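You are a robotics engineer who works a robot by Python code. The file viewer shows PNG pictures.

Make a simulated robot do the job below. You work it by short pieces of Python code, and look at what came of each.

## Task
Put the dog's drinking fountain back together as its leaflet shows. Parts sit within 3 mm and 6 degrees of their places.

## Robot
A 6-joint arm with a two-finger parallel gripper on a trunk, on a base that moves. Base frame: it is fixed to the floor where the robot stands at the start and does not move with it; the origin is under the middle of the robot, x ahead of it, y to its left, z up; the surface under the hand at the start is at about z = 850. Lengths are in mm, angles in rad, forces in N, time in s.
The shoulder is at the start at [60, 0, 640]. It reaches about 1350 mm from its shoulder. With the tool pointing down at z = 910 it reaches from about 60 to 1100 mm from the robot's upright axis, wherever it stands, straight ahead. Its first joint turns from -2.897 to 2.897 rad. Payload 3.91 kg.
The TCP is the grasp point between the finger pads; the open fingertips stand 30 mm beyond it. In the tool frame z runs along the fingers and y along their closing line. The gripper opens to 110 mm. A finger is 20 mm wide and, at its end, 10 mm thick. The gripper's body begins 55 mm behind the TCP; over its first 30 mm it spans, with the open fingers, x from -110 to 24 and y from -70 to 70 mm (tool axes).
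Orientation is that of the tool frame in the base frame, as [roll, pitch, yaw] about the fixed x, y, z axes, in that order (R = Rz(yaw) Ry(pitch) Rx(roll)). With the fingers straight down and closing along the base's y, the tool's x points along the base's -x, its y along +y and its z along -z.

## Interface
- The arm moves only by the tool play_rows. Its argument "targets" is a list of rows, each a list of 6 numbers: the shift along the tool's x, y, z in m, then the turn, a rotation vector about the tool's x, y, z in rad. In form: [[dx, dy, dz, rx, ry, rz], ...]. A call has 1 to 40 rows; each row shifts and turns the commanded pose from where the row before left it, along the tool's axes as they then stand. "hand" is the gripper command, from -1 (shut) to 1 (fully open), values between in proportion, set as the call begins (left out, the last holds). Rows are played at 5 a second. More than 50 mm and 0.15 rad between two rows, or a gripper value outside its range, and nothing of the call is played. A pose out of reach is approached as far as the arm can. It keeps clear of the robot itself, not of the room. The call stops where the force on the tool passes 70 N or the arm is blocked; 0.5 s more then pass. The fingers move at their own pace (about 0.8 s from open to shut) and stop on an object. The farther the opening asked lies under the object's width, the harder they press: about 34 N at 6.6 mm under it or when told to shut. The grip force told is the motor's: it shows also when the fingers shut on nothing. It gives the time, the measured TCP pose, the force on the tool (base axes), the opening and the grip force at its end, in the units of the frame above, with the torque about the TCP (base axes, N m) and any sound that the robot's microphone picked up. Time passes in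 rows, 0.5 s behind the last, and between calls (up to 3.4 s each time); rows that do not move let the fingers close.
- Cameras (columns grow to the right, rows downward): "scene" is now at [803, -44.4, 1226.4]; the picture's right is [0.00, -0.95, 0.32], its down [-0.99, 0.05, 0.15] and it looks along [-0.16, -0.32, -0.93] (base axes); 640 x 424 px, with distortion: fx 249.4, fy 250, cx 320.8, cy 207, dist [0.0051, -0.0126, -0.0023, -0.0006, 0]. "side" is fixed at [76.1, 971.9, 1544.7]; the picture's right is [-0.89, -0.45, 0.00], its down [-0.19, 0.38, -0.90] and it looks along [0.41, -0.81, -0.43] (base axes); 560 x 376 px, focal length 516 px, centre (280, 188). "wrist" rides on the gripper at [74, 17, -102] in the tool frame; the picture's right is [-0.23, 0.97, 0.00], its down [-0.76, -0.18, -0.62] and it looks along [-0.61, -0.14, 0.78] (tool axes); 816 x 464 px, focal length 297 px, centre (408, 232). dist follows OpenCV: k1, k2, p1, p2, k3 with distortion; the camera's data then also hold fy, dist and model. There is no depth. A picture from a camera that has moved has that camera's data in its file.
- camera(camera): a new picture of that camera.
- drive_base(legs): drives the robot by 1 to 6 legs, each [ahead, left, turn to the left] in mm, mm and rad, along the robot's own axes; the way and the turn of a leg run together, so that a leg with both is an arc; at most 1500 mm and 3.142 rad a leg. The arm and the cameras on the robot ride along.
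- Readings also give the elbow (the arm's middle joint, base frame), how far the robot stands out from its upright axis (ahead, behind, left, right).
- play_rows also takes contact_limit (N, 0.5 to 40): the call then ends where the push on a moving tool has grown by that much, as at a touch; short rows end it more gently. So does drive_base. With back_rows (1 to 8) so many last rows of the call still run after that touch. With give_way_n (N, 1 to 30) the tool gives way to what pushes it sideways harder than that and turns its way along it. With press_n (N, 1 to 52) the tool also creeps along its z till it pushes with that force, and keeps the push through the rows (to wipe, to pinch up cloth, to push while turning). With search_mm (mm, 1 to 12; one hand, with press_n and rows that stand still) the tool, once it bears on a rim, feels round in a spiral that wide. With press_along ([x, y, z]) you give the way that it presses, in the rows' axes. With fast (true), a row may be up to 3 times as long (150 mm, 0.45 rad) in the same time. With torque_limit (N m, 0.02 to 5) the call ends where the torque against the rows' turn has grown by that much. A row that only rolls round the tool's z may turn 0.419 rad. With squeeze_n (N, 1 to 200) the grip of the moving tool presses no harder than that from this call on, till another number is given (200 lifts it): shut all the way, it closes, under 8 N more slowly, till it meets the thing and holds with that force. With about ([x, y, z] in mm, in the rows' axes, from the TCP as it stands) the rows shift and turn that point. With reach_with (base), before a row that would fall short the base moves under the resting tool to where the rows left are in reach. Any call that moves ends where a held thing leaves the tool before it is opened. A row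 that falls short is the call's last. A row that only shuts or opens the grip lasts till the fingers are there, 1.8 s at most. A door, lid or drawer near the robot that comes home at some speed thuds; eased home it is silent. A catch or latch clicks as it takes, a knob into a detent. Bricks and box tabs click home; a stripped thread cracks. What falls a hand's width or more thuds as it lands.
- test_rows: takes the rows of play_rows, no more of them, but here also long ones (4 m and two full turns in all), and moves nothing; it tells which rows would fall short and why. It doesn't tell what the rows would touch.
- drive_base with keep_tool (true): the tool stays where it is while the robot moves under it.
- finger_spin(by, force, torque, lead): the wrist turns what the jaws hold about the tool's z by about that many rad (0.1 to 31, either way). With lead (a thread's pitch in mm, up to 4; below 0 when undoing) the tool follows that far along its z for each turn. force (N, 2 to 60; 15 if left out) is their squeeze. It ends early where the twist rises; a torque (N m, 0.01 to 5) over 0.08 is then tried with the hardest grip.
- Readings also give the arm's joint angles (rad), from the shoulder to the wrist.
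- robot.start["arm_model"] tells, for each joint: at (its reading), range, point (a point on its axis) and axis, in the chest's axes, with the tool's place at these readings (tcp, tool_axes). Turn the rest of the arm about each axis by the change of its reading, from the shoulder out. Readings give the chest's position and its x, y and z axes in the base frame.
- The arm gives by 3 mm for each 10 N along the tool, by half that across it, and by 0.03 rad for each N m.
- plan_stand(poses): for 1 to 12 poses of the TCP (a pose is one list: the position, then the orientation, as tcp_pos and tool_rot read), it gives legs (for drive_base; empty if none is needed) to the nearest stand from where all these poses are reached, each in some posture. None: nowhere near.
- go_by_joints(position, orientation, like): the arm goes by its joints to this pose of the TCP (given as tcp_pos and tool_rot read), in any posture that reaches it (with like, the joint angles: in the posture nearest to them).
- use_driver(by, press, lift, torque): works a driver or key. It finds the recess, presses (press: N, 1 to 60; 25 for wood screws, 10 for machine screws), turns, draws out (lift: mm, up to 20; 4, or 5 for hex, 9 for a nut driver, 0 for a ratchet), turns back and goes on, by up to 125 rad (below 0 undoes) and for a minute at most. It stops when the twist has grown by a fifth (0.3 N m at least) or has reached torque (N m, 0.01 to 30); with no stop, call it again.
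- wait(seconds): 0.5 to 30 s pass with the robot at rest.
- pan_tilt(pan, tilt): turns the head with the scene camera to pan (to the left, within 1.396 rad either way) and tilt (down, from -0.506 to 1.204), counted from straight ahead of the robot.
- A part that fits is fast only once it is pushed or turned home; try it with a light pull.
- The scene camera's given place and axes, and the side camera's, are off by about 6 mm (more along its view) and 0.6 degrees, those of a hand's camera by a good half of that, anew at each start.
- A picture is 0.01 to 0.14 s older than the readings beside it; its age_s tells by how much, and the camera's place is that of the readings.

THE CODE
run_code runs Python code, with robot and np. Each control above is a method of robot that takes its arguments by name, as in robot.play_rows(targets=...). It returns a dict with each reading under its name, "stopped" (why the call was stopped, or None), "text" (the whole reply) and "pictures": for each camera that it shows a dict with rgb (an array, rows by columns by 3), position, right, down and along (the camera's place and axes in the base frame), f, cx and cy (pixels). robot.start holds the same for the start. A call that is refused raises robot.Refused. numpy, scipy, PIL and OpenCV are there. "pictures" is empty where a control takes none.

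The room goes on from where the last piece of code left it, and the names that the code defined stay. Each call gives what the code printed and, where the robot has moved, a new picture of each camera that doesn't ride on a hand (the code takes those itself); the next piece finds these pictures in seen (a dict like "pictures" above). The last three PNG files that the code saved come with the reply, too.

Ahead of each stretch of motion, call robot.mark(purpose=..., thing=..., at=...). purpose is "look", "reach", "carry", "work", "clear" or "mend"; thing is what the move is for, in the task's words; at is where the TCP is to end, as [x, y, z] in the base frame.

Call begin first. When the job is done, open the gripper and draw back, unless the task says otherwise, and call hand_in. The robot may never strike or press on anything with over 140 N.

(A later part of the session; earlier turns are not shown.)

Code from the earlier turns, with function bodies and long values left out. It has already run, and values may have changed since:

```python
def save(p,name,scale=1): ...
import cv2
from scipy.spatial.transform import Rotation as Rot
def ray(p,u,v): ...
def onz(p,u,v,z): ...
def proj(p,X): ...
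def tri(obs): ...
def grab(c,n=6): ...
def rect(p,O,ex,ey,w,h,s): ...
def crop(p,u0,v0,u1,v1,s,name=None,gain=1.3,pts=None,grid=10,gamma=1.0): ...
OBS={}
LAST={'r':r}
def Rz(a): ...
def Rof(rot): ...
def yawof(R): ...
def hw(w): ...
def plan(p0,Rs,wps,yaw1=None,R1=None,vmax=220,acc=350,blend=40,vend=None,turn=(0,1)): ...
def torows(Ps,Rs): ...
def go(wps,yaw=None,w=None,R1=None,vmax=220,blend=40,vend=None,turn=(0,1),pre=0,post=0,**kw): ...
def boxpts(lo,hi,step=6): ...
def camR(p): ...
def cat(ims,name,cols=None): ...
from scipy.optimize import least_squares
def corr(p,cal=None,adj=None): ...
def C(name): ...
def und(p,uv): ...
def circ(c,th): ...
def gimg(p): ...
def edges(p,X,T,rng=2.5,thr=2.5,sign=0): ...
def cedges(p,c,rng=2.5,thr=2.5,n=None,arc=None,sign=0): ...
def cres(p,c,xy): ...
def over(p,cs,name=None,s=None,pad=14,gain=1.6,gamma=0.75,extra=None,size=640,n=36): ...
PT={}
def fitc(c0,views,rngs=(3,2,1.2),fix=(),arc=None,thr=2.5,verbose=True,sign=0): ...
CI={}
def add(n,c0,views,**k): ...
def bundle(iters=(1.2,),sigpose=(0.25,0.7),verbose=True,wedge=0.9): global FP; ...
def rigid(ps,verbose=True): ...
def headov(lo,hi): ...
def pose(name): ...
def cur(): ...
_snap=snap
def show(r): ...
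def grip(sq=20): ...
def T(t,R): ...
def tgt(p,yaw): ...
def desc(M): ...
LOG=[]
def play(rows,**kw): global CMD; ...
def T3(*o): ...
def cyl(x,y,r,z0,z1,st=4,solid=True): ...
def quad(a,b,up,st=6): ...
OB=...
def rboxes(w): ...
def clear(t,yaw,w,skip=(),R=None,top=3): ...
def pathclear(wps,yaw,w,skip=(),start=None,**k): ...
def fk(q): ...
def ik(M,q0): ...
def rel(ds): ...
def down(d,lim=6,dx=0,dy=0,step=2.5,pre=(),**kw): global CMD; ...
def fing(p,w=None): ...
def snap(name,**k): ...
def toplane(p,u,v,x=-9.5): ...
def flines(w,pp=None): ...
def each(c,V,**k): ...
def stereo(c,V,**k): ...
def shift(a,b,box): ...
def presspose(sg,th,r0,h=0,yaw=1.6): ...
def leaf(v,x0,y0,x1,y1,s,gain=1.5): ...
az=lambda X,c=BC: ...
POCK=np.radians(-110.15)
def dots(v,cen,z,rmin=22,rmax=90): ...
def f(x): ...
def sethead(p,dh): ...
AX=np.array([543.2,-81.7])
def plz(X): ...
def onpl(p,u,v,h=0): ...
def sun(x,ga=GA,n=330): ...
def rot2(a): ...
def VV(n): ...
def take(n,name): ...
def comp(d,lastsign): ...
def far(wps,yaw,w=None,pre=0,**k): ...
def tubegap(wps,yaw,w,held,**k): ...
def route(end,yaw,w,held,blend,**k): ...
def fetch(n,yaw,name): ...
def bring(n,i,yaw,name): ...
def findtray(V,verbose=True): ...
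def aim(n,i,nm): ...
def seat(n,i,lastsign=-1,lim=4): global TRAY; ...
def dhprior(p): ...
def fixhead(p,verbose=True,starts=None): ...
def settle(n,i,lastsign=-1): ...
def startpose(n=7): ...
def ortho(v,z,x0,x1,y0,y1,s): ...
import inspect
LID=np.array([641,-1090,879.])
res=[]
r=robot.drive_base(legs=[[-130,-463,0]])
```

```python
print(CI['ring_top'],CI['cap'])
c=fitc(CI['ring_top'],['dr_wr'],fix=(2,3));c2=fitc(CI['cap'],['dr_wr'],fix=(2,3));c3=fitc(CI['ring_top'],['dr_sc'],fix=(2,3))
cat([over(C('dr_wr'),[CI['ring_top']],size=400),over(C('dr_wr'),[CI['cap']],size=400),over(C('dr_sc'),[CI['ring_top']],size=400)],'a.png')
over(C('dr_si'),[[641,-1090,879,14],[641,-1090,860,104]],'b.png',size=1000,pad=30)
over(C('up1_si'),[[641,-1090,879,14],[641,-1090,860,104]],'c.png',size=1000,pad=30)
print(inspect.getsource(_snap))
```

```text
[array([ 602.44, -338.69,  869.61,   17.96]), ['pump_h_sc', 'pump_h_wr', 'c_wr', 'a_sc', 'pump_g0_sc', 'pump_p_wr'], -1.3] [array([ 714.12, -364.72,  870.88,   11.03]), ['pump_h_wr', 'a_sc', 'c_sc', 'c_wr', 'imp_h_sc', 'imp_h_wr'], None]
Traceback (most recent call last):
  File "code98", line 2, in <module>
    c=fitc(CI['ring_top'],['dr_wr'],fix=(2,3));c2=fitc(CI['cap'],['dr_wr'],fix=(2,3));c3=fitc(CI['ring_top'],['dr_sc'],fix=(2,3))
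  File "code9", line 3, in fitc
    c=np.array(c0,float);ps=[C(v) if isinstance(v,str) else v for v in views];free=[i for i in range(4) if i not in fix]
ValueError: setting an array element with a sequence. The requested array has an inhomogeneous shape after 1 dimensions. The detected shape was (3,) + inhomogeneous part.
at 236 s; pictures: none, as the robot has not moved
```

```python
RT=CI['ring_top'][0];CP=CI['cap'][0]
c=fitc(RT,['dr_wr'],fix=(2,3));c2=fitc(CP,['dr_wr'],fix=(2,3));c3=fitc(RT,['dr_sc'],fix=(2,3))
cat([over(C('dr_wr'),[RT],size=400),over(C('dr_wr'),[CP],size=400),over(C('dr_sc'),[RT],size=400)],'a.png')
over(C('dr_si'),[[641,-1090,879,14],[641,-1090,860,104]],'b.png',size=1000,pad=30)
over(C('up1_si'),[[641,-1090,879,14],[641,-1090,860,104]],'c.png',size=1000,pad=30)
```

```text
[ 601.46 -338.2   869.61   17.96] [(42, 0.16)]
[ 713.37 -363.95  870.88   11.03] [(30, 0.17)]
[ 602.75 -337.83  869.61   17.96] [(36, 0.12)]
at 236 s; pictures: a.png, b.png, c.png
```

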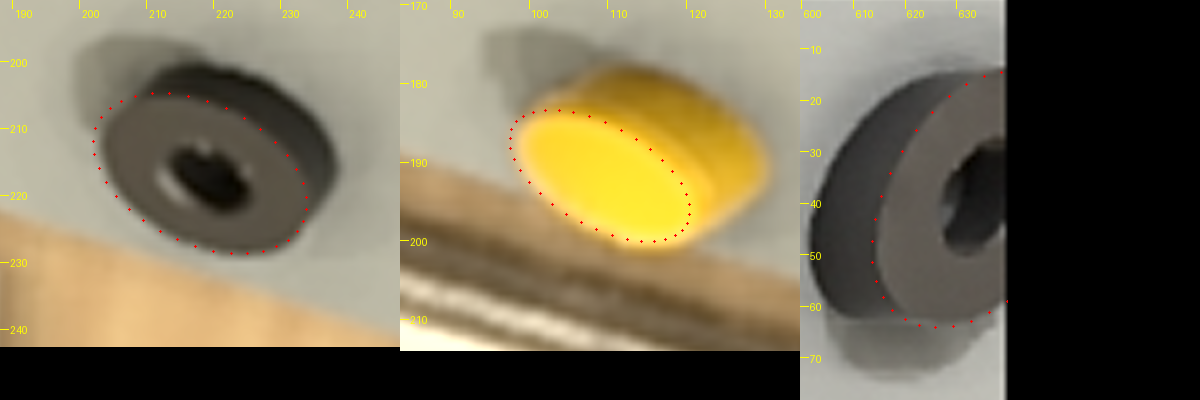

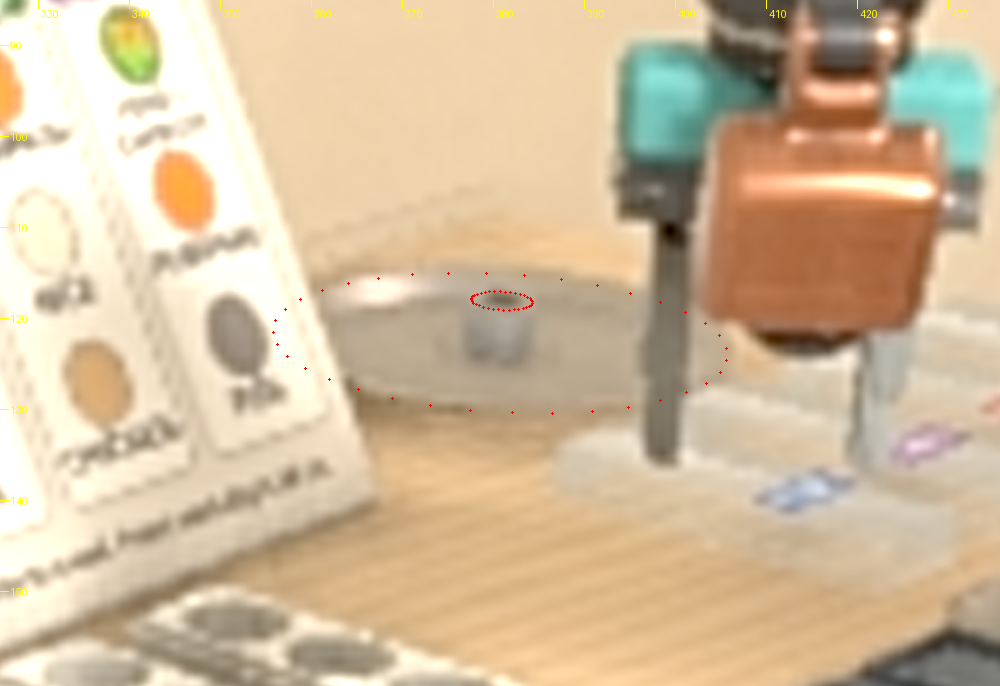

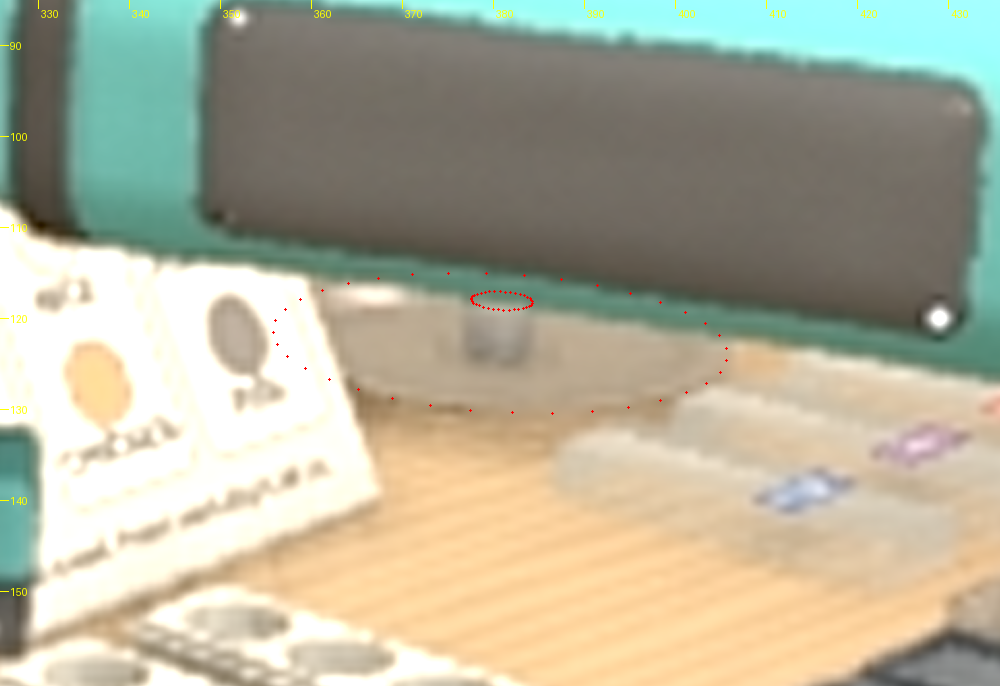

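```python
wps=[[500,-960,1020],[635,-1085,965]]
for yaw in (0.8,1.2,1.5): pathclear(wps,yaw,54,blend=200)
p0,Rs=cur();Ps,Rr=plan(p0,Rs,wps,1.2,blend=200,vmax=235)
print(robot.test_rows(targets=torows(Ps,Rr))['text'])
print(OB['card2'].min(0),OB['card2'].max(0))
```

```text
path clearance [((78.2, 'card2', 'head'), 15), ((80.0, 'card2', 'head'), 15), ((80.3, 'card2', 'head'), 14)] rows 19
path clearance [((79.3, 'card2', 'head'), 16), ((79.5, 'card2', 'head'), 16), ((79.8, 'card2', 'head'), 17)] rows 19
path clearance [((86.8, 'card2', 'head'), 18), ((86.9, 'card2', 'head'), 18), ((87.8, 'card2', 'head'), 17)] rows 19
every row is in reach
[ 630.31 -922.69  858.37] [ 905.28 -478.65 1127.01]
at 236 s; pictures: scene, side
```

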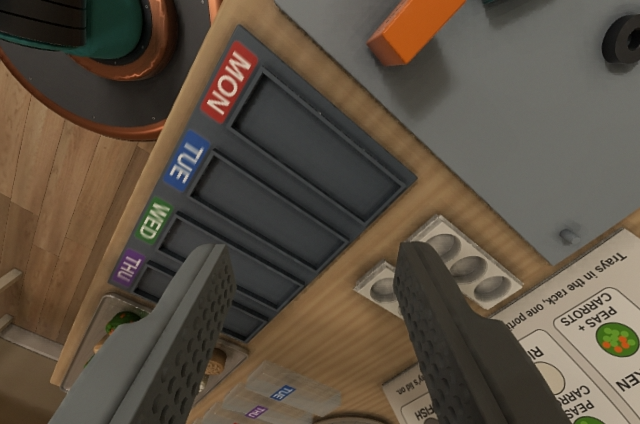

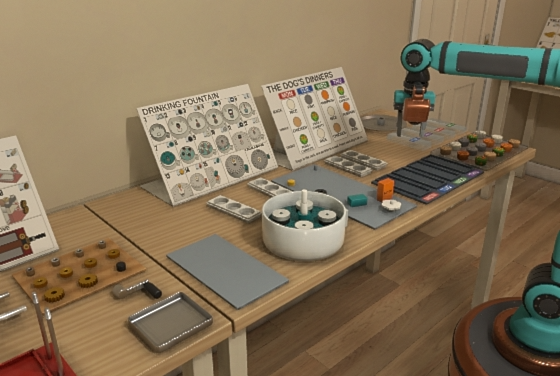

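```python
LOGOLD=list(LOG);LOG.clear()
robot.mark(purpose='reach',thing='lid',at=[641,-1090,895])
r=go([[500,-960,1020],[635,-1085,962]],yaw=1.3,blend=200,vmax=235,vend=(40,8))
o=snap('lid_h',cams=('scene','wrist','side'))
save(OBS['lid_h_sc'],'a.png',2);save(OBS['lid_h_wr'],'b.png',1.6)
```

```text
t 240.0 tcp [635.0, -1085.1, 960.7] yaw 1.300 zax [0.003, 0.0012] F [-0.2, 0.4, -0.2] M [-0.01, -0.06, 0.02] w 53.9 gf 0.0 stopped None
   read-cmd [-1.1  0.  -1.4  2.   1.6 -0.9]
   rows 19 miss [ 0.  -0.1 -1.3]
   pose spread [[0.1, -0.1, -0.3], [0.1, -0.0, 0.0], [-0.2, 0.1, 0.3]]
at 240 s; pictures: scene, side, a.png, b.png
```

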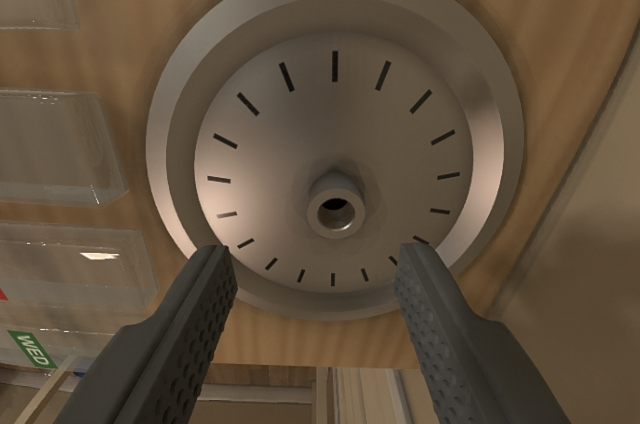

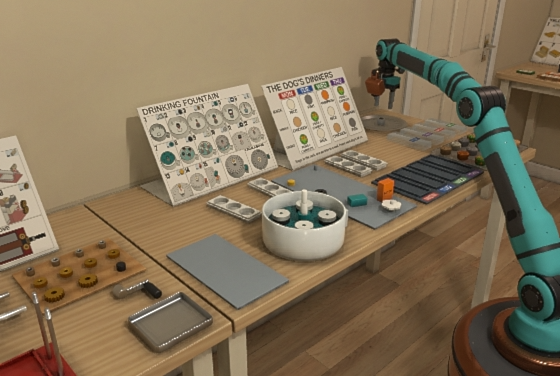

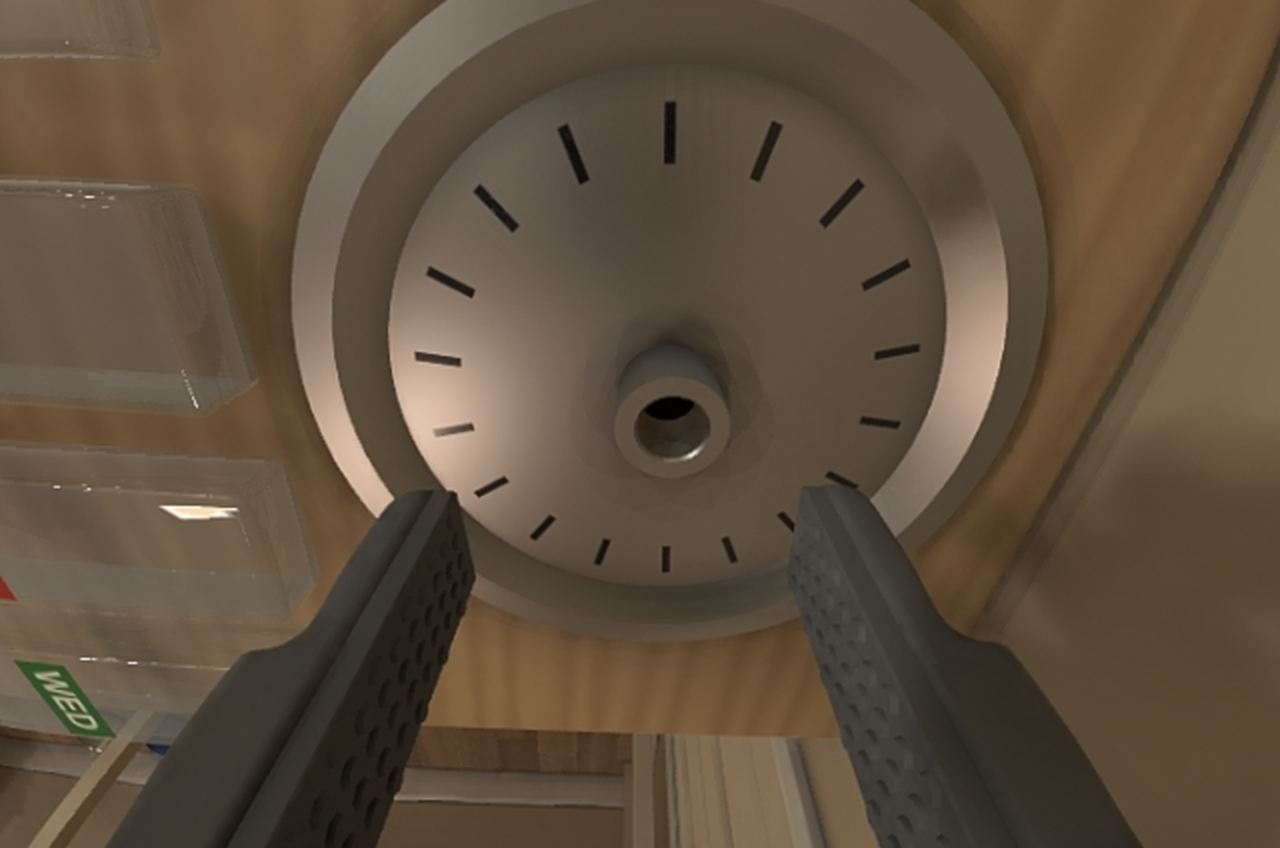

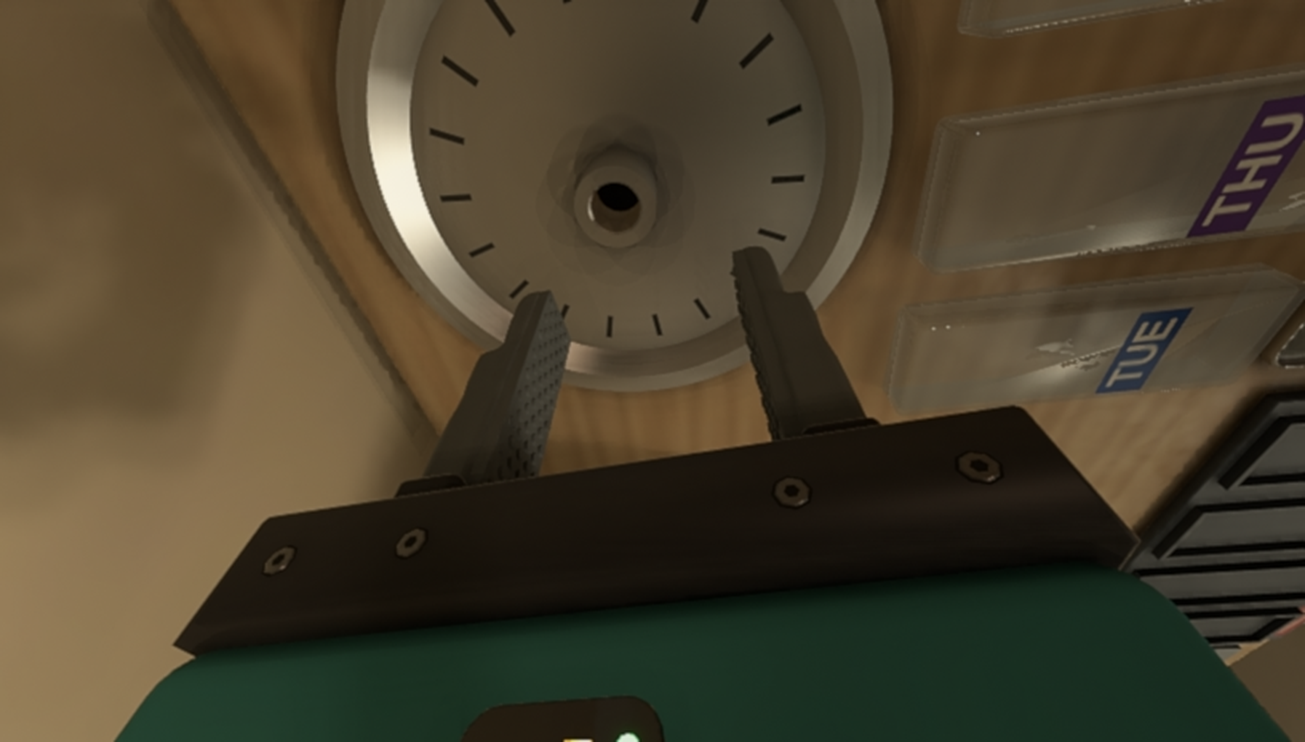

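```python
V=VV('lid_h')
X=T3(('lid_h_sc',336,213),('lid_h_wr',384,128.5))
ht=fitc([X[0],X[1],X[2],15],V,rngs=(3,2,1.2),arc=-0.2)
hi=fitc([X[0],X[1],X[2],9.7],V,rngs=(2,1.2))
dish=fitc([X[0],X[1],855,83],V,rngs=(6,3,2,1.2))
ridge=fitc([X[0],X[1],863,95],V,rngs=(6,3,2,1.2))
outr=fitc([X[0],X[1],860,106],V,rngs=(6,3,2,1.2))
cat([over(C(v),[ht,hi],size=600) for v in V],'a.png')
cat([over(C(v),[dish,ridge,outr],size=800,n=90) for v in V],'b.png')
```

```text
[  642.56 -1098.89   874.96] [-0.1 -0.  -0.1  0. ]
[  642.37 -1098.59   877.11    16.01] [(65, 0.08), (58, 0.12)]
[  642.21 -1098.36   876.63     9.62] [(45, 0.18), (48, 0.15)]
[  642.29 -1098.51   853.26    85.95] [(55, 0.14), (47, 0.17)]
[  642.42 -1098.65   862.11    97.61] [(50, 0.13), (44, 0.17)]
[  642.35 -1098.58   862.09   108.14] [(47, 0.11), (42, 0.19)]
at 240 s; pictures: a.png, b.png
```

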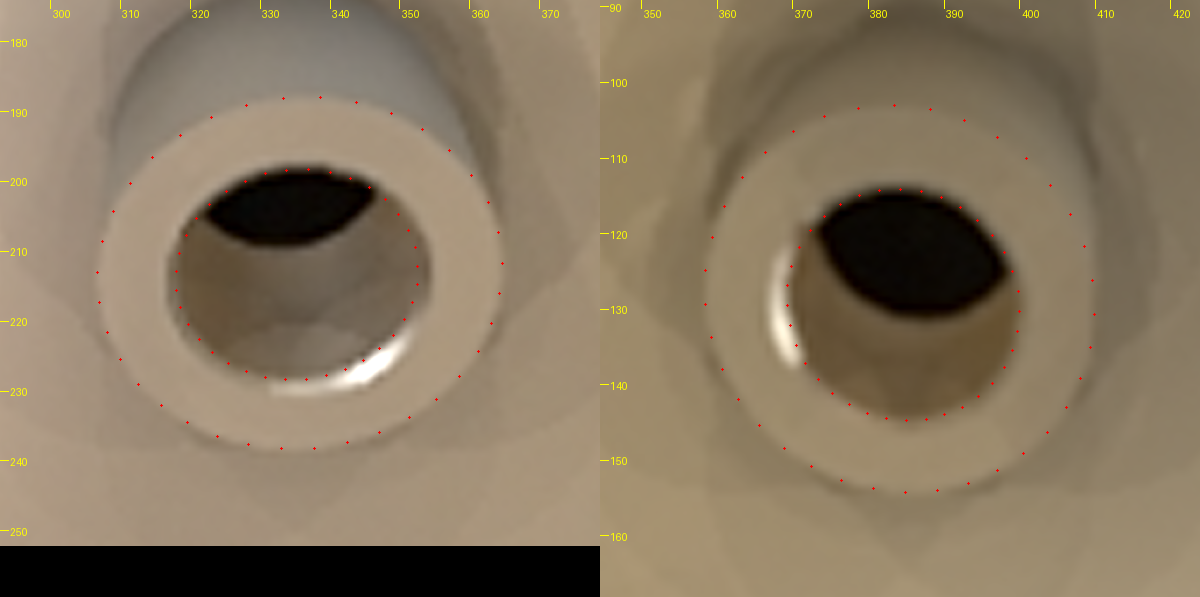

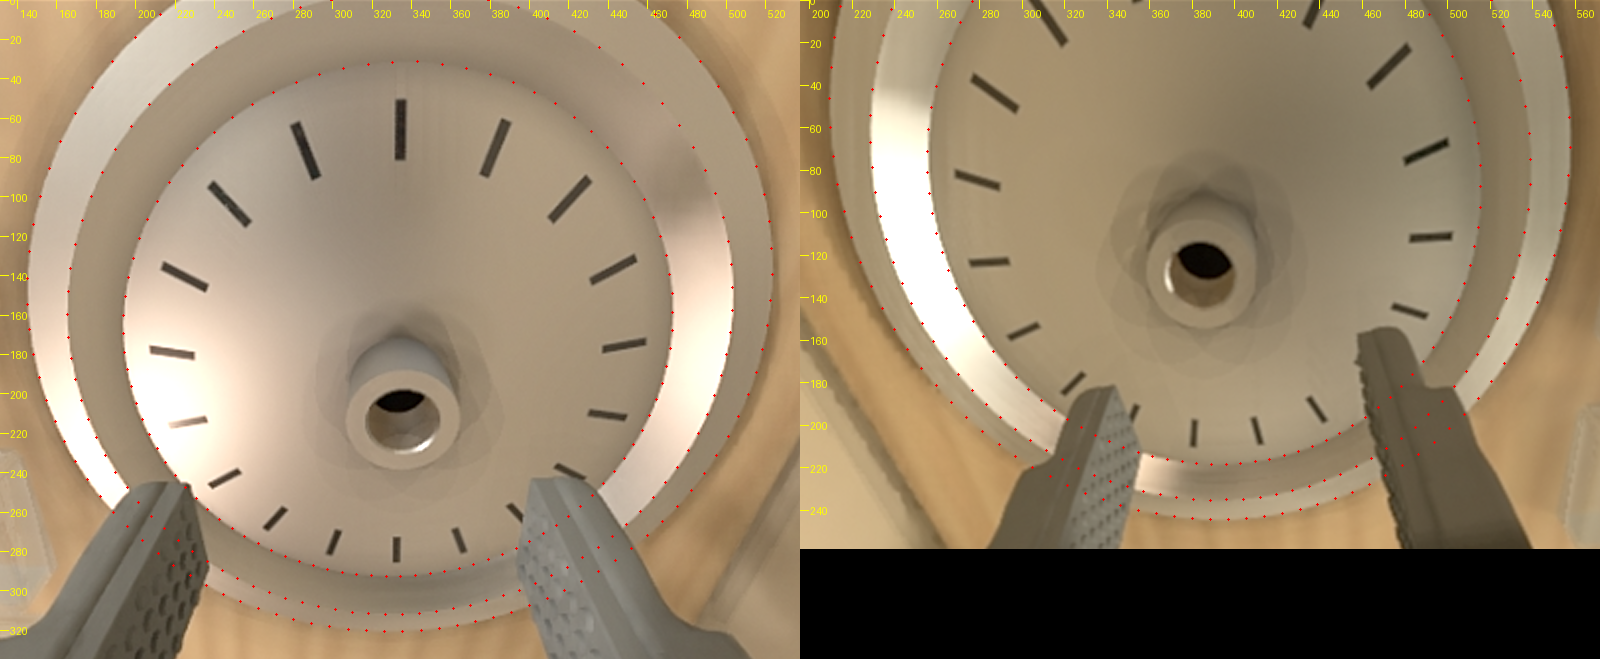

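```python
LC=np.array([642.37,-1098.6])
def slots(v,c,z,R=None,verbose=True):
    p=C(v);th=np.radians(np.arange(0,360,0.1));prof=[]
    g=p.get('f32',p['rgb']).astype(np.float32).mean(2)
    for r_ in (68,70,72,74):
        P=np.stack([r_*np.cos(th),r_*np.sin(th),0*th],1)
        if R is not None: P=P@R.T
        uv=proj(p,P+[c[0],c[1],z]).astype(np.float32)
        prof.append(cv2.remap(g,uv[None,:,0],uv[None,:,1],cv2.INTER_LINEAR,borderValue=0)[0])
    pr=np.mean(prof,0);from scipy.ndimage import median_filter,gaussian_filter1d
    bg=median_filter(pr,81,mode='wrap');d=gaussian_filter1d((bg-pr)/(bg+5),4,mode='wrap')
    pk=[i for i in range(3600) if d[i]>0.25 and d[i]==max(d[np.arange(i-30,i+31)%3600])]
    a=[np.sum(np.arange(i-20,i+21)*np.maximum(d[np.arange(i-20,i+21)%3600],0))/np.sum(np.maximum(d[np.arange(i-20,i+21)%3600],0))/10 for i in pk]
    if verbose: print(v,np.round(a,1),'mod20',np.round(np.median(np.mod(a,20)),2))
    return np.array(a)
for v in V: slots(v,LC,853.3)
print('target mod 20',POCK%20 if abs(POCK)>7 else np.degrees(POCK)%20,POCK)
ims=[ortho(v,853.3,LC[0]-115,LC[0]+115,LC[1]-115,LC[1]+115,3) for v in V];cat(ims,'a.png')
cat([leaf(v,305,200,410,295,7,1.5) for v in ('b_sc','b_wr')],'b.png')
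```

```text
lid_h_sc [ 14.7  34.7  54.7  74.7  94.7 114.6 134.7 154.6 174.6 194.7 214.7 234.7 254.7 274.7 294.5 314.6 334.6 354.6] mod20 14.66
lid_h_wr [ 14.6  34.9  54.8  74.8  94.7 134.7 154.4 174.6 194.6 214.3 274.8 294.6 314.7 334.7 354.7] mod20 14.68
target mod 20 9.849999999999994 -1.922480171071754
at 240 s; pictures: a.png, b.png
```

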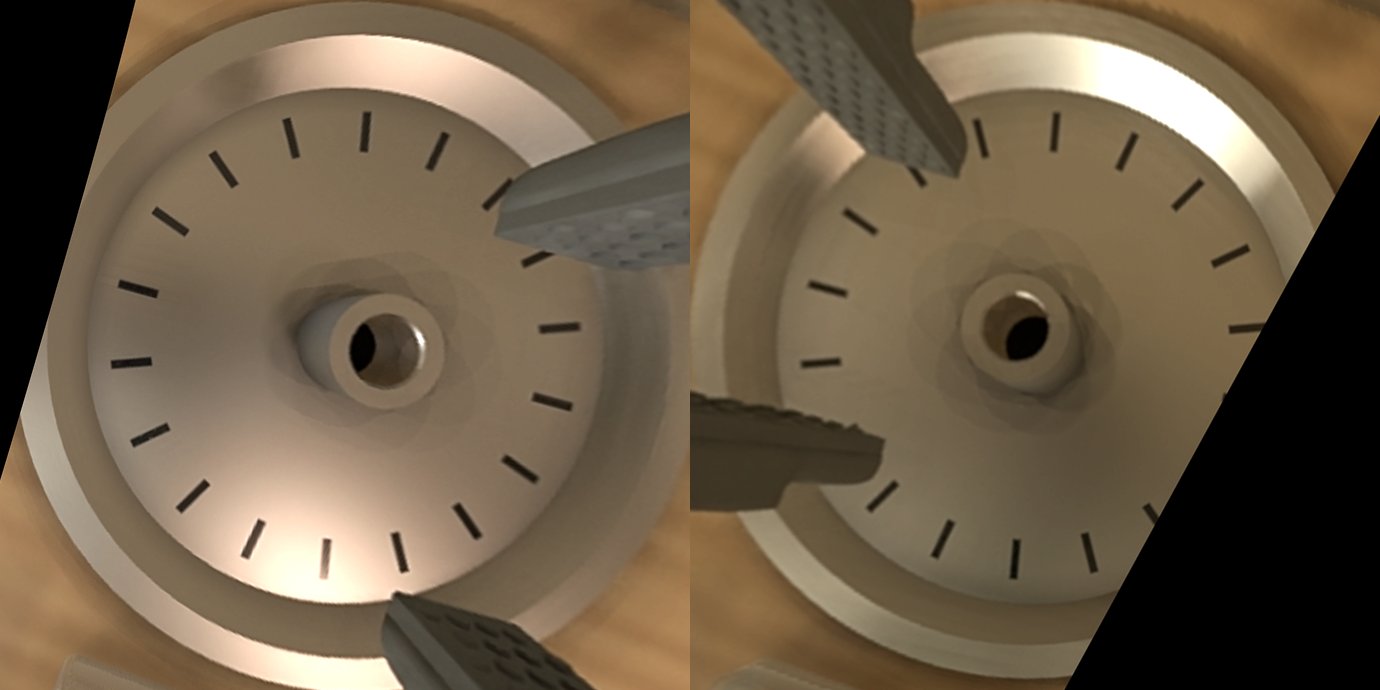

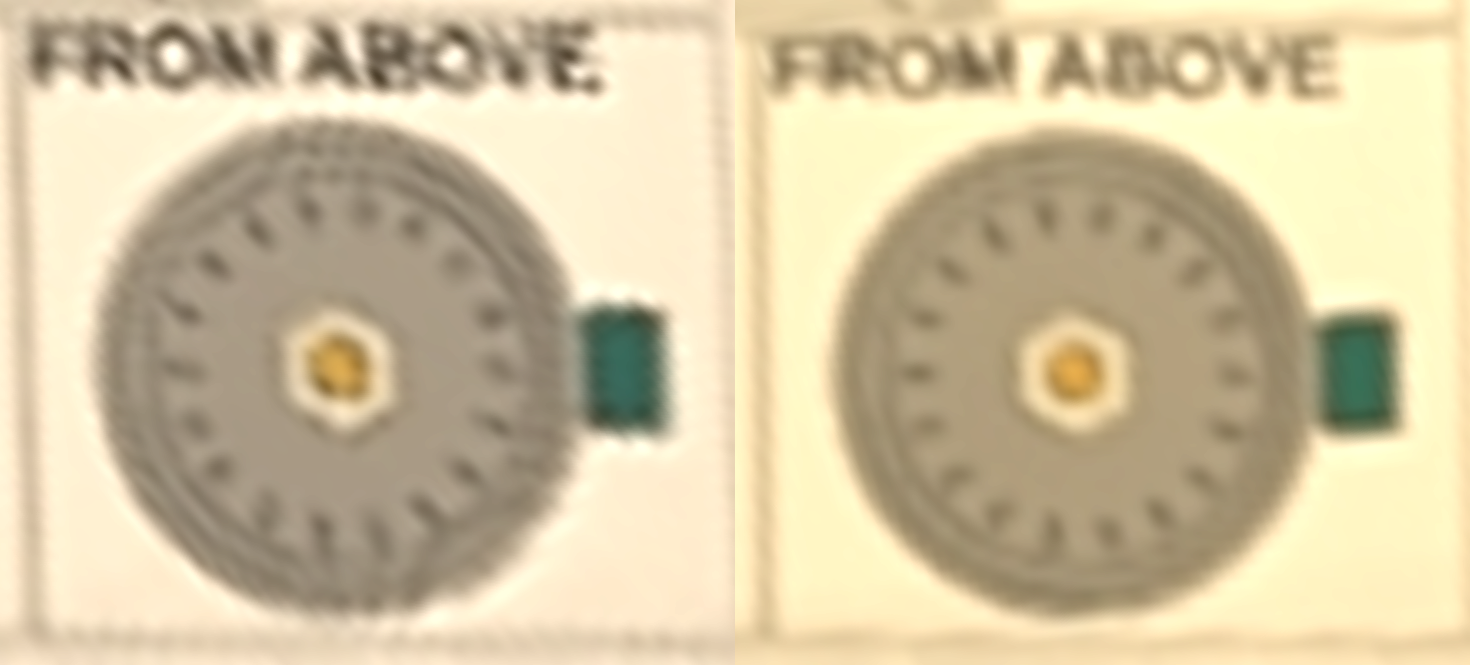

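```python
robot.mark(purpose='reach',thing='lid',at=[642.4,-1098.6,888])
r=go([[LC[0],LC[1],930],[LC[0],LC[1],888.5]],yaw=1.3,w=46,blend=25,vmax=120,vend=(25,10))
o=snap('lid_g0');V=VV('lid_g0')
ht2=fitc(ht,V,fix=(3,),arc=-0.2)
t,R=cur();print('hub in tool',R.T@(ht2[:3]-t), t)
cat([over(C(v),[ht2],size=700,pad=50) for v in V],'a.png')
```

```text
t 241.7 tcp [644.5, -1099.7, 888.8] yaw 1.300 zax [0.0014, 0.0027] F [0.1, -0.3, 0.1] M [0.03, -0.01, -0.01] w 46.0 gf 0.0 stopped None
   read-cmd [ 1.  -1.  -0.8  3.5  3.7 -2.5]
   rows 7 miss [ 2.13 -1.1   0.3 ]
   pose spread [[1.0, -0.8, -0.4], [-0.2, -0.2, 0.1], [-0.8, 1.0, 0.3]]
[  642.61 -1098.35   877.23    16.01] [(48, 0.16), (59, 0.15)]
hub in tool [-0.33  0.99 11.92] [  643.46 -1098.94   889.15]
at 242 s; pictures: scene, side, a.png
```

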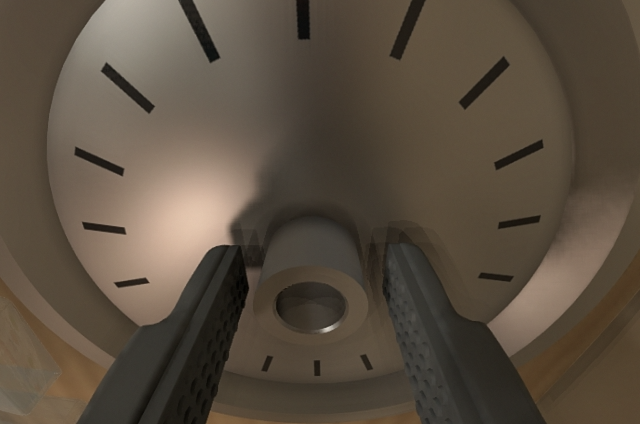

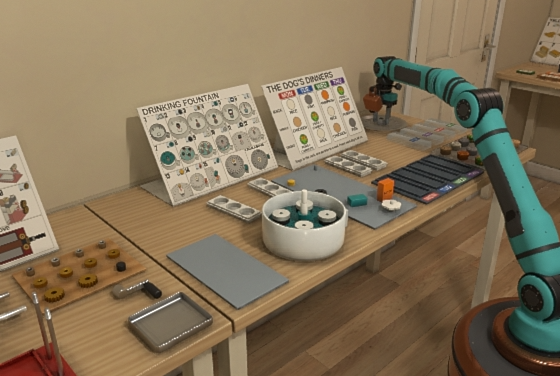

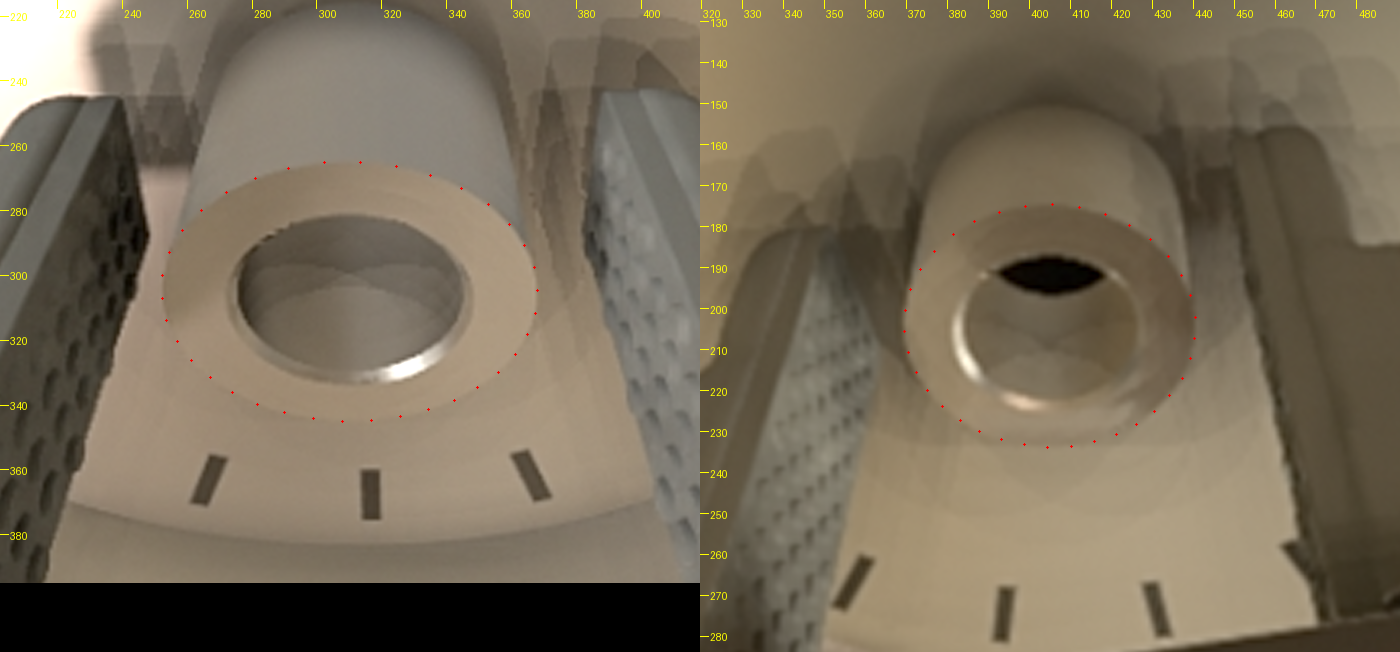

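```python
r=grip(30)
wps=[[LC[0],LC[1],975],[470,-960,1005],[440,-420,1050],[AX[0],AX[1],1050],[AX[0],AX[1],1040]]
kw=dict(blend=[50,200,250,8],vmax=230,vend=(25,10),turn=(0.15,0.85))
p0,Rs=cur();Ps,Rr=plan(p0,Rs,wps,1.914,**kw)
print(len(Ps)-1,robot.test_rows(targets=torows(Ps,Rr))['text'])
def lidclear(Ps):
    out=[]
    for P in Ps:
        for n,X in OB.items():
            if n.startswith('on') : continue
            dr=np.maximum(np.linalg.norm(X[:,:2]-P[:2],axis=1)-108,0);dz=np.maximum(np.maximum(P[2]-39-X[:,2],X[:,2]-(P[2]-12)),0)
            out.append((round(float(np.min(np.hypot(dr,dz))),1),n,np.round(P).tolist()))
    b={}
    for o_ in sorted(out): b.setdefault(o_[1],o_)
    print(*b.values(),sep='\n')
lidclear(Ps);pathclear(wps,1.914,32,**kw);print(np.round(Ps[::2]))
```

```text
t 242.7 tcp [641.7, -1098.8, 889.0] yaw 1.299 zax [-0.0005, 0.0043] F [0.5, 0.8, 0.9] M [-0.1, -0.22, 0.02] w 30.9 gf 29.5 stopped None
    mean force: [0.11, 0.58, 0.75]
   read-cmd [-1.8 -0.1 -0.6  1.6  5.3 -3.5]
31 every row is in reach
(5.0, 'tubeasm', [543.0, -82.0, 1040.0])
(55.0, 'bowl', [543.0, -82.0, 1040.0])
(75.7, 'card2', [541.0, -1015.0, 993.0])
(81.4, 'bat', [451.0, -537.0, 1039.0])
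(113.5, 'flower', [456.0, -447.0, 1044.0])
(125.5, 'bcov', [456.0, -447.0, 1044.0])
(139.6, 'ring', [467.0, -357.0, 1048.0])
(187.5, 'cap', [476.0, -313.0, 1049.0])
(298.3, 'card1', [453.0, -492.0, 1042.0])
path clearance [((16.6, 'tubeasm', 'f2'), 30), ((18.1, 'tubeasm', 'f1'), 30), ((19.6, 'tubeasm', 'f1'), 29)] rows 31
[[  642. -1099.   889.]
 [  642. -1099.   920.]
 [  610. -1072.   980.]
 [  541. -1015.   993.]
 [  493.  -939.  1004.]
 [  469.  -853.  1013.]
 [  459.  -763.  1021.]
 [  454.  -673.  1029.]
 [  451.  -582.  1036.]
 [  453.  -492.  1042.]
 [  460.  -402.  1047.]
 [  476.  -313.  1049.]
 [  499.  -225.  1050.]
 [  525.  -142.  1050.]
 [  540.   -91.  1050.]
 [  543.   -82.  1043.]]
at 243 s; pictures: scene, side
```

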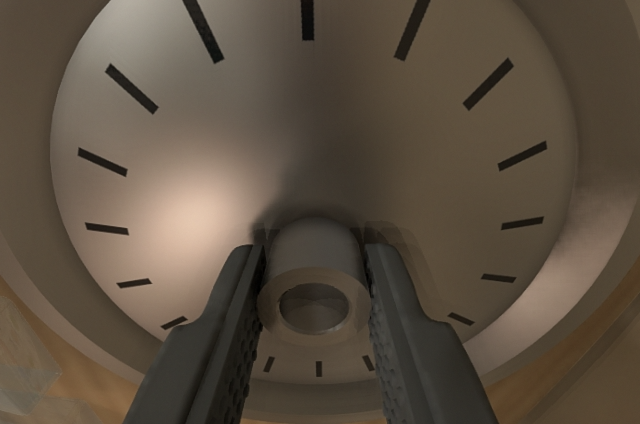

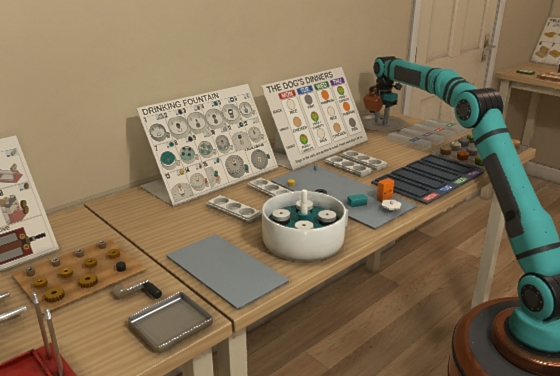

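```python
robot.mark(purpose='carry',thing='lid',at=[float(AX[0]),float(AX[1]),975])
wps=[[LC[0],LC[1],975],[470,-960,1008],[440,-420,1058],[AX[0],AX[1],1058],[AX[0],AX[1],1043]]
r=go(wps,yaw=1.914,**kw)
o=snap('lid_p',cams=('scene','wrist','side'))
save(OBS['lid_p_sc'],'a.png',2);save(OBS['lid_p_wr'],'b.png',1.6)
over(C('lid_p_si'),[[AX[0],AX[1],1016,108],[AX[0],AX[1],946,104]],'c.png',size=1000,pad=30)
```

```text
t 250.1 tcp [543.1, -82.0, 1040.8] yaw 1.913 zax [-0.0062, -0.0022] F [0.2, 0.5, -2.0] M [0.02, 0.0, -0.01] w 31.2 gf 29.7 stopped None
   read-cmd [ 1.5 -0.8  2.4 -4.5  3.1 -5. ]
   rows 31 miss [-0.1 -0.3 -2.2]
   pose spread [[1.6, -1.0, -0.2], [0.2, -0.2, 0.2], [-1.8, 1.2, -0.1]]
at 250 s; pictures: scene, side, a.png, b.png, c.png
```

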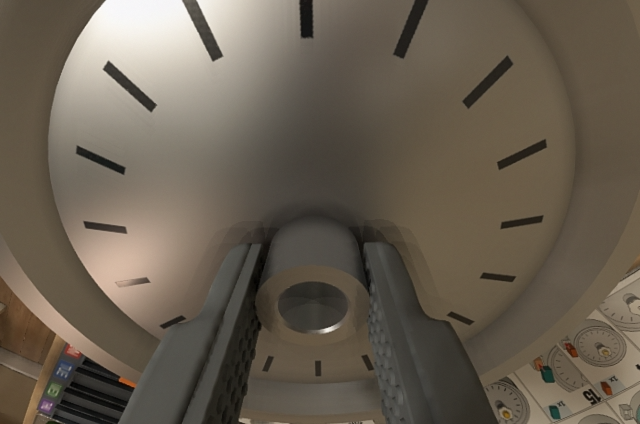

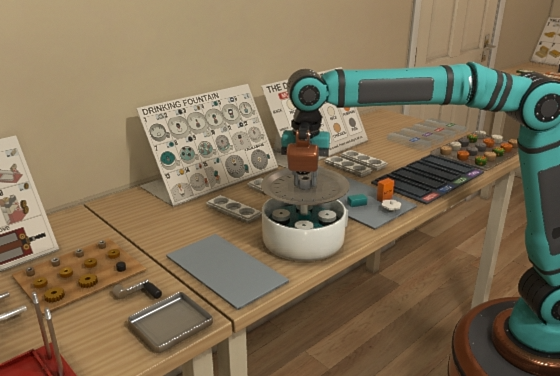

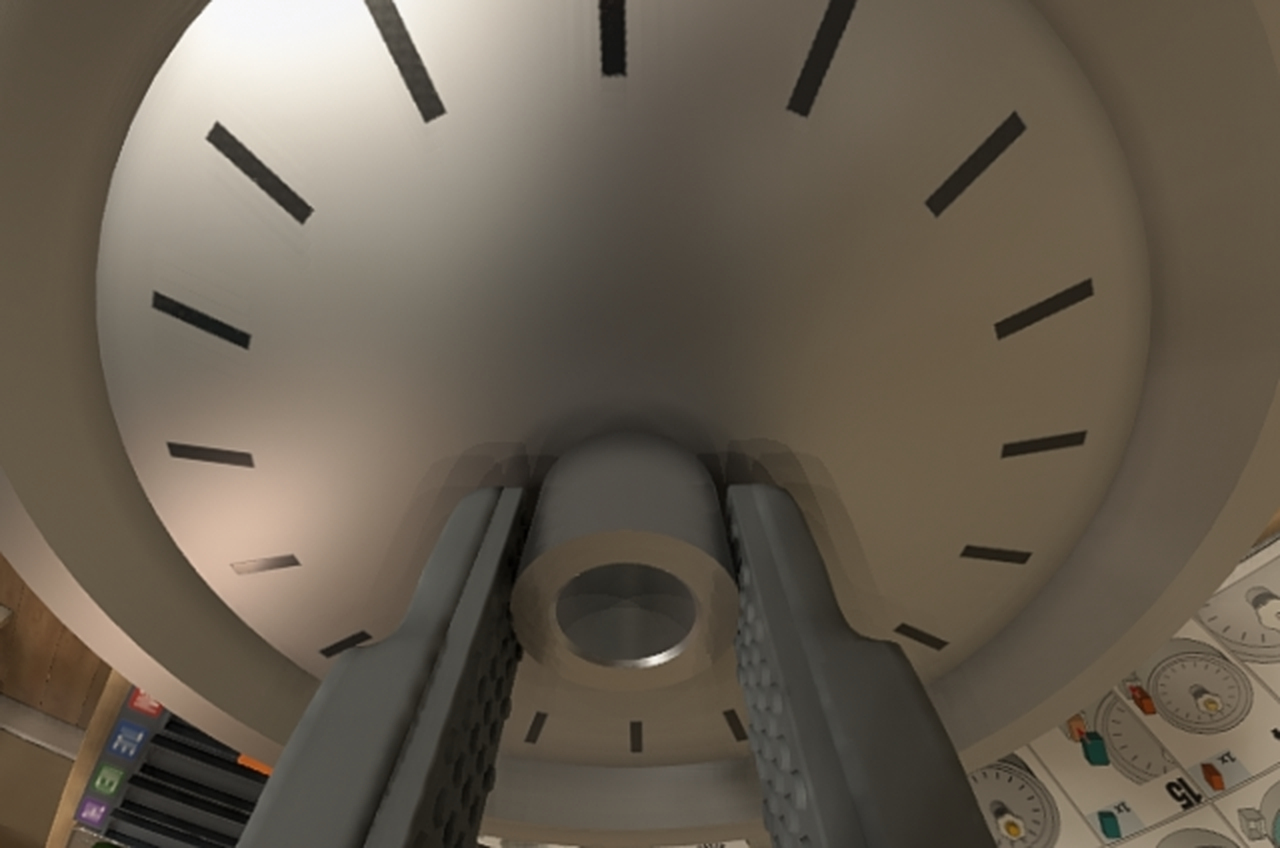

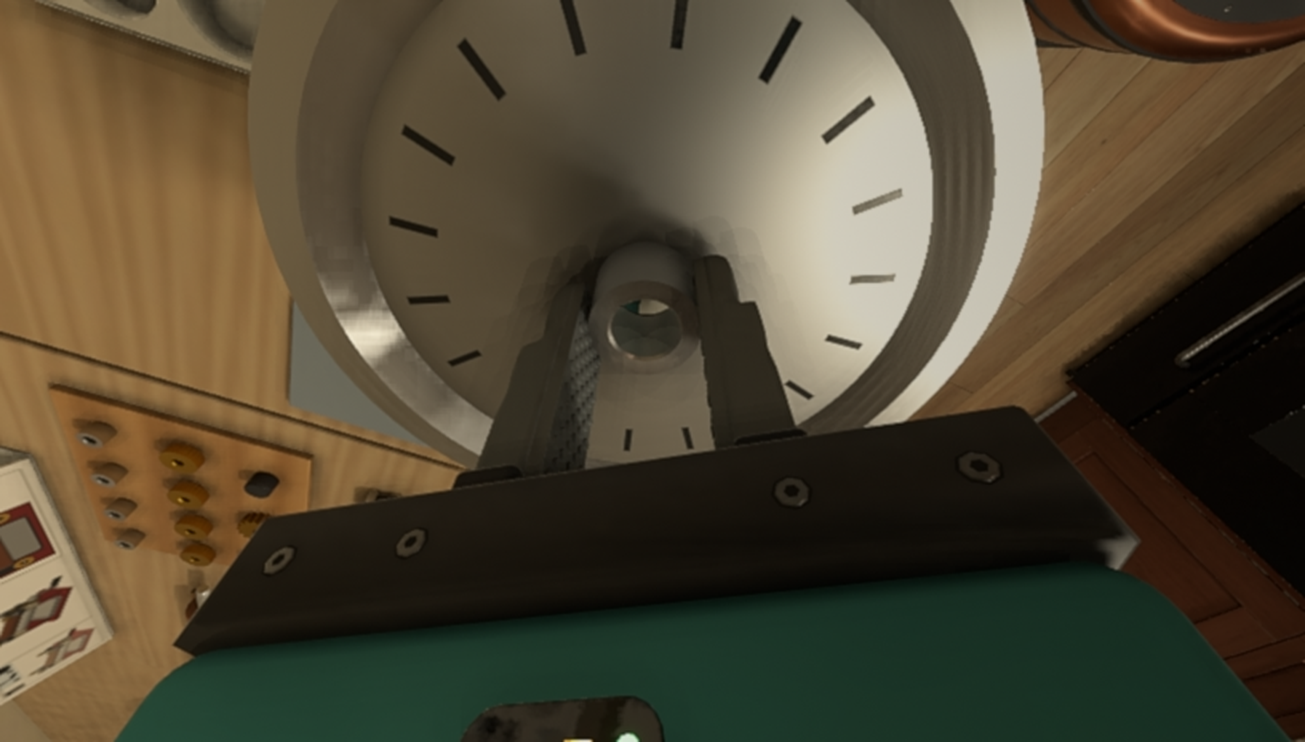

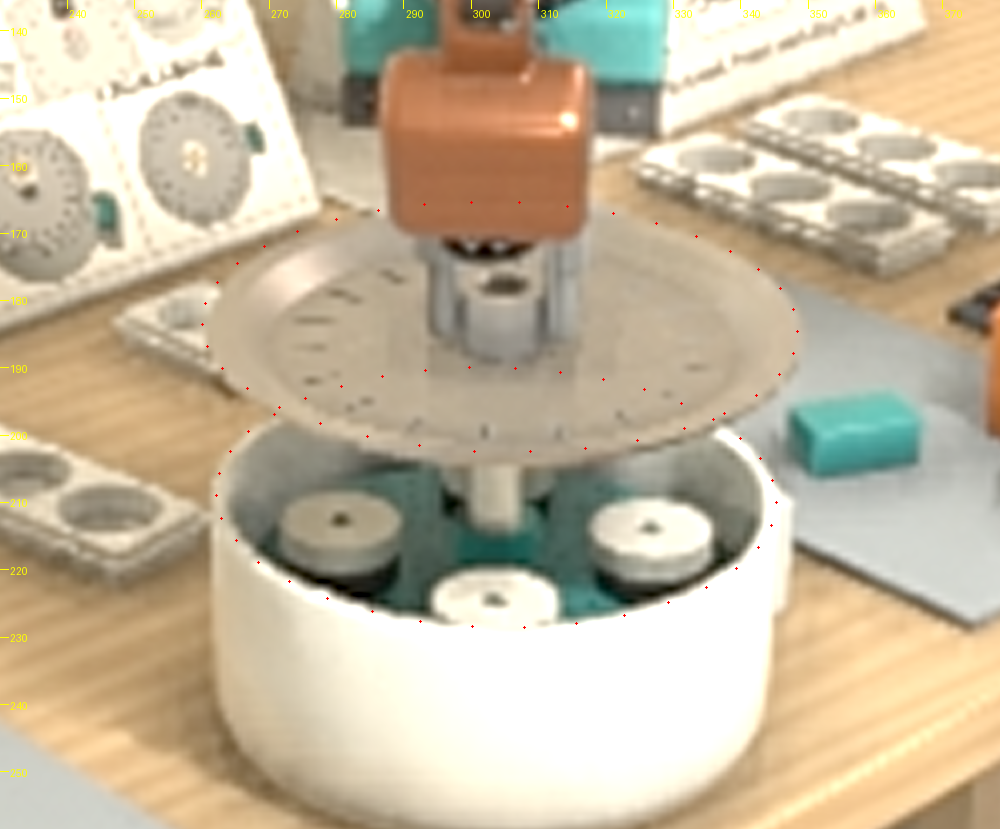

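```python
V=VV('lid_p');t,R=cur();print('tcp',t,'zax',R[:,2])
c0=t+R@np.array([-0.3,0,11.9])
hp=fitc([*c0,16.0],V,fix=(3,),arc=-0.2,rngs=(2,1.2));print('hub in tool',R.T@(hp[:3]-t))
# slot ends -> tilt
def lidfit(V,hp,ang0):
    ps=[C(v) for v in V]
    def model(x):
        Rl=Rot.from_rotvec([x[3],x[4],0]).as_matrix()
        return x[:3],Rl
    th=np.linspace(0,2*np.pi,120,endpoint=False)
    x=np.r_[hp[:3],0,0]
    rings=[(16.0,0),(85.95,-23.85),(97.6,-15.0),(108.14,-15.0)]
    def pts(x,d=0):
        c,Rl=model(x);return np.concatenate([np.stack([r_*np.cos(th+d),r_*np.sin(th+d),0*th+z_],1) for r_,z_ in rings])@Rl.T+c
    for rng in (3,2,1.2):
        X=pts(x);Tn=pts(x,0.001)-X;Tn/=np.linalg.norm(Tn,axis=1,keepdims=True)
        E=[edges(p,X,Tn,rng,1.5) for p in ps]
        def f(x):
            X=pts(x);Tn=pts(x,0.001)-X;o=[]
            for p,(e,ok,b) in zip(ps,E):
                uv=proj(p,X);tt=proj(p,X+Tn)-uv;tt/=np.linalg.norm(tt,axis=1,keepdims=True);d=e-uv;o.append((d[:,0]*tt[:,1]-d[:,1]*tt[:,0])[ok])
            return np.concatenate(o)
        so=least_squares(f,x,loss='cauchy',f_scale=0.4,x_scale=[1,1,1,.01,.01]);x=so.x
    print('lid',x[:3],'tilt deg',np.degrees(x[3:]),'n',len(so.fun),'med',np.median(np.abs(so.fun)))
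    return x,pts(x)
x,P=lidfit(V,hp,0);Rl=Rot.from_rotvec([x[3],x[4],0]).as_matrix()
print('hole bottom',x[:3]+Rl@[0,0,-26.7],'AX',AX)
for v in V: slots(v,(x[:3]+Rl@[0,0,-23.85])[:2],x[2]-23.85,Rl)
cat([over(C(v),[hp],size=800,extra=P) for v in V],'a.png')
print({k:v for k,v in PT.items() if 'tub' in k},[ (k,CI[k][0]) for k in CI])
```

```text
tcp [ 541.52  -81.05 1040.96] zax [-0.01 -0.   -1.  ]
[ 541.42  -81.1  1029.42   16.  ] [(43, 0.3), (52, 0.28)]
hub in tool [-0.01  0.03 11.53]
lid [ 541.36  -81.1  1029.49] tilt deg [-0.43  0.22] n 564 med 0.3006329553245093
hole bottom [ 541.26  -81.3  1002.79] AX [543.2 -81.7]
lid_p_sc [  9.7  29.7  49.8  69.8  89.8 109.8 129.8 149.7 169.8 189.7 209.9 229.9 246.3 269.9 289.9 309.7 349.9] mod20 9.79
lid_p_wr [  9.7  29.7  89.8 109.9 149.9 169.8 189.7 209.8 229.8 249.8 269.9 289.9 309.8 329.7 349.7] mod20 9.81
{} [('pump_hole', array([ 531.92, -396.65,  884.31,    9.44])), ('pump_boss', array([ 531.98, -396.7 ,  885.41,   14.38])), ('pump_top', array([ 532.04, -396.69,  881.43,   19.94])), ('ring_top', array([ 602.44, -338.69,  869.61,   17.96])), ('sl_out', array([ 604.62, -410.04,  887.71,   28.84])), ('cap', array([ 714.12, -364.72,  870.88,   11.03])), ('w1', array([699.5 ,  57.52, 867.97,  22.3 ])), ('w2', array([643.6 ,  73.44, 867.95,  22.2 ])), ('w3', array([614.06, 163.58, 867.91,  22.14])), ('w4', array([593.77,  97.69, 867.92,  22.16])), ('hub_out', array([881.51,  22.35, 879.46,  16.11])), ('tray', array([881.77,  22.67, 851.82,  94.48])), ('rim_out', array([544.89, -81.13, 945.96, 103.69])), ('fring_out', array([543.43, -81.61, 862.45,  24.5 ])), ('cover_top', array([ 658.33, -469.01,  875.59,   19.14])), ('pump2_boss', array([543.13, -81.97, 886.02,  14.33])), ('pump2_top', array([543.23, -81.99, 881.99,  19.83])),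 ('k1', array([744.24,  33.21, 870.97,  22.24])), ('k2', array([738.06, 103.4 , 870.64,  22.64])), ('k3', array([662.05, 124.96, 871.07,  21.97])), ('k4', array([549.19, 154.18, 868.13,  22.06]))]
at 250 s; pictures: a.png
```

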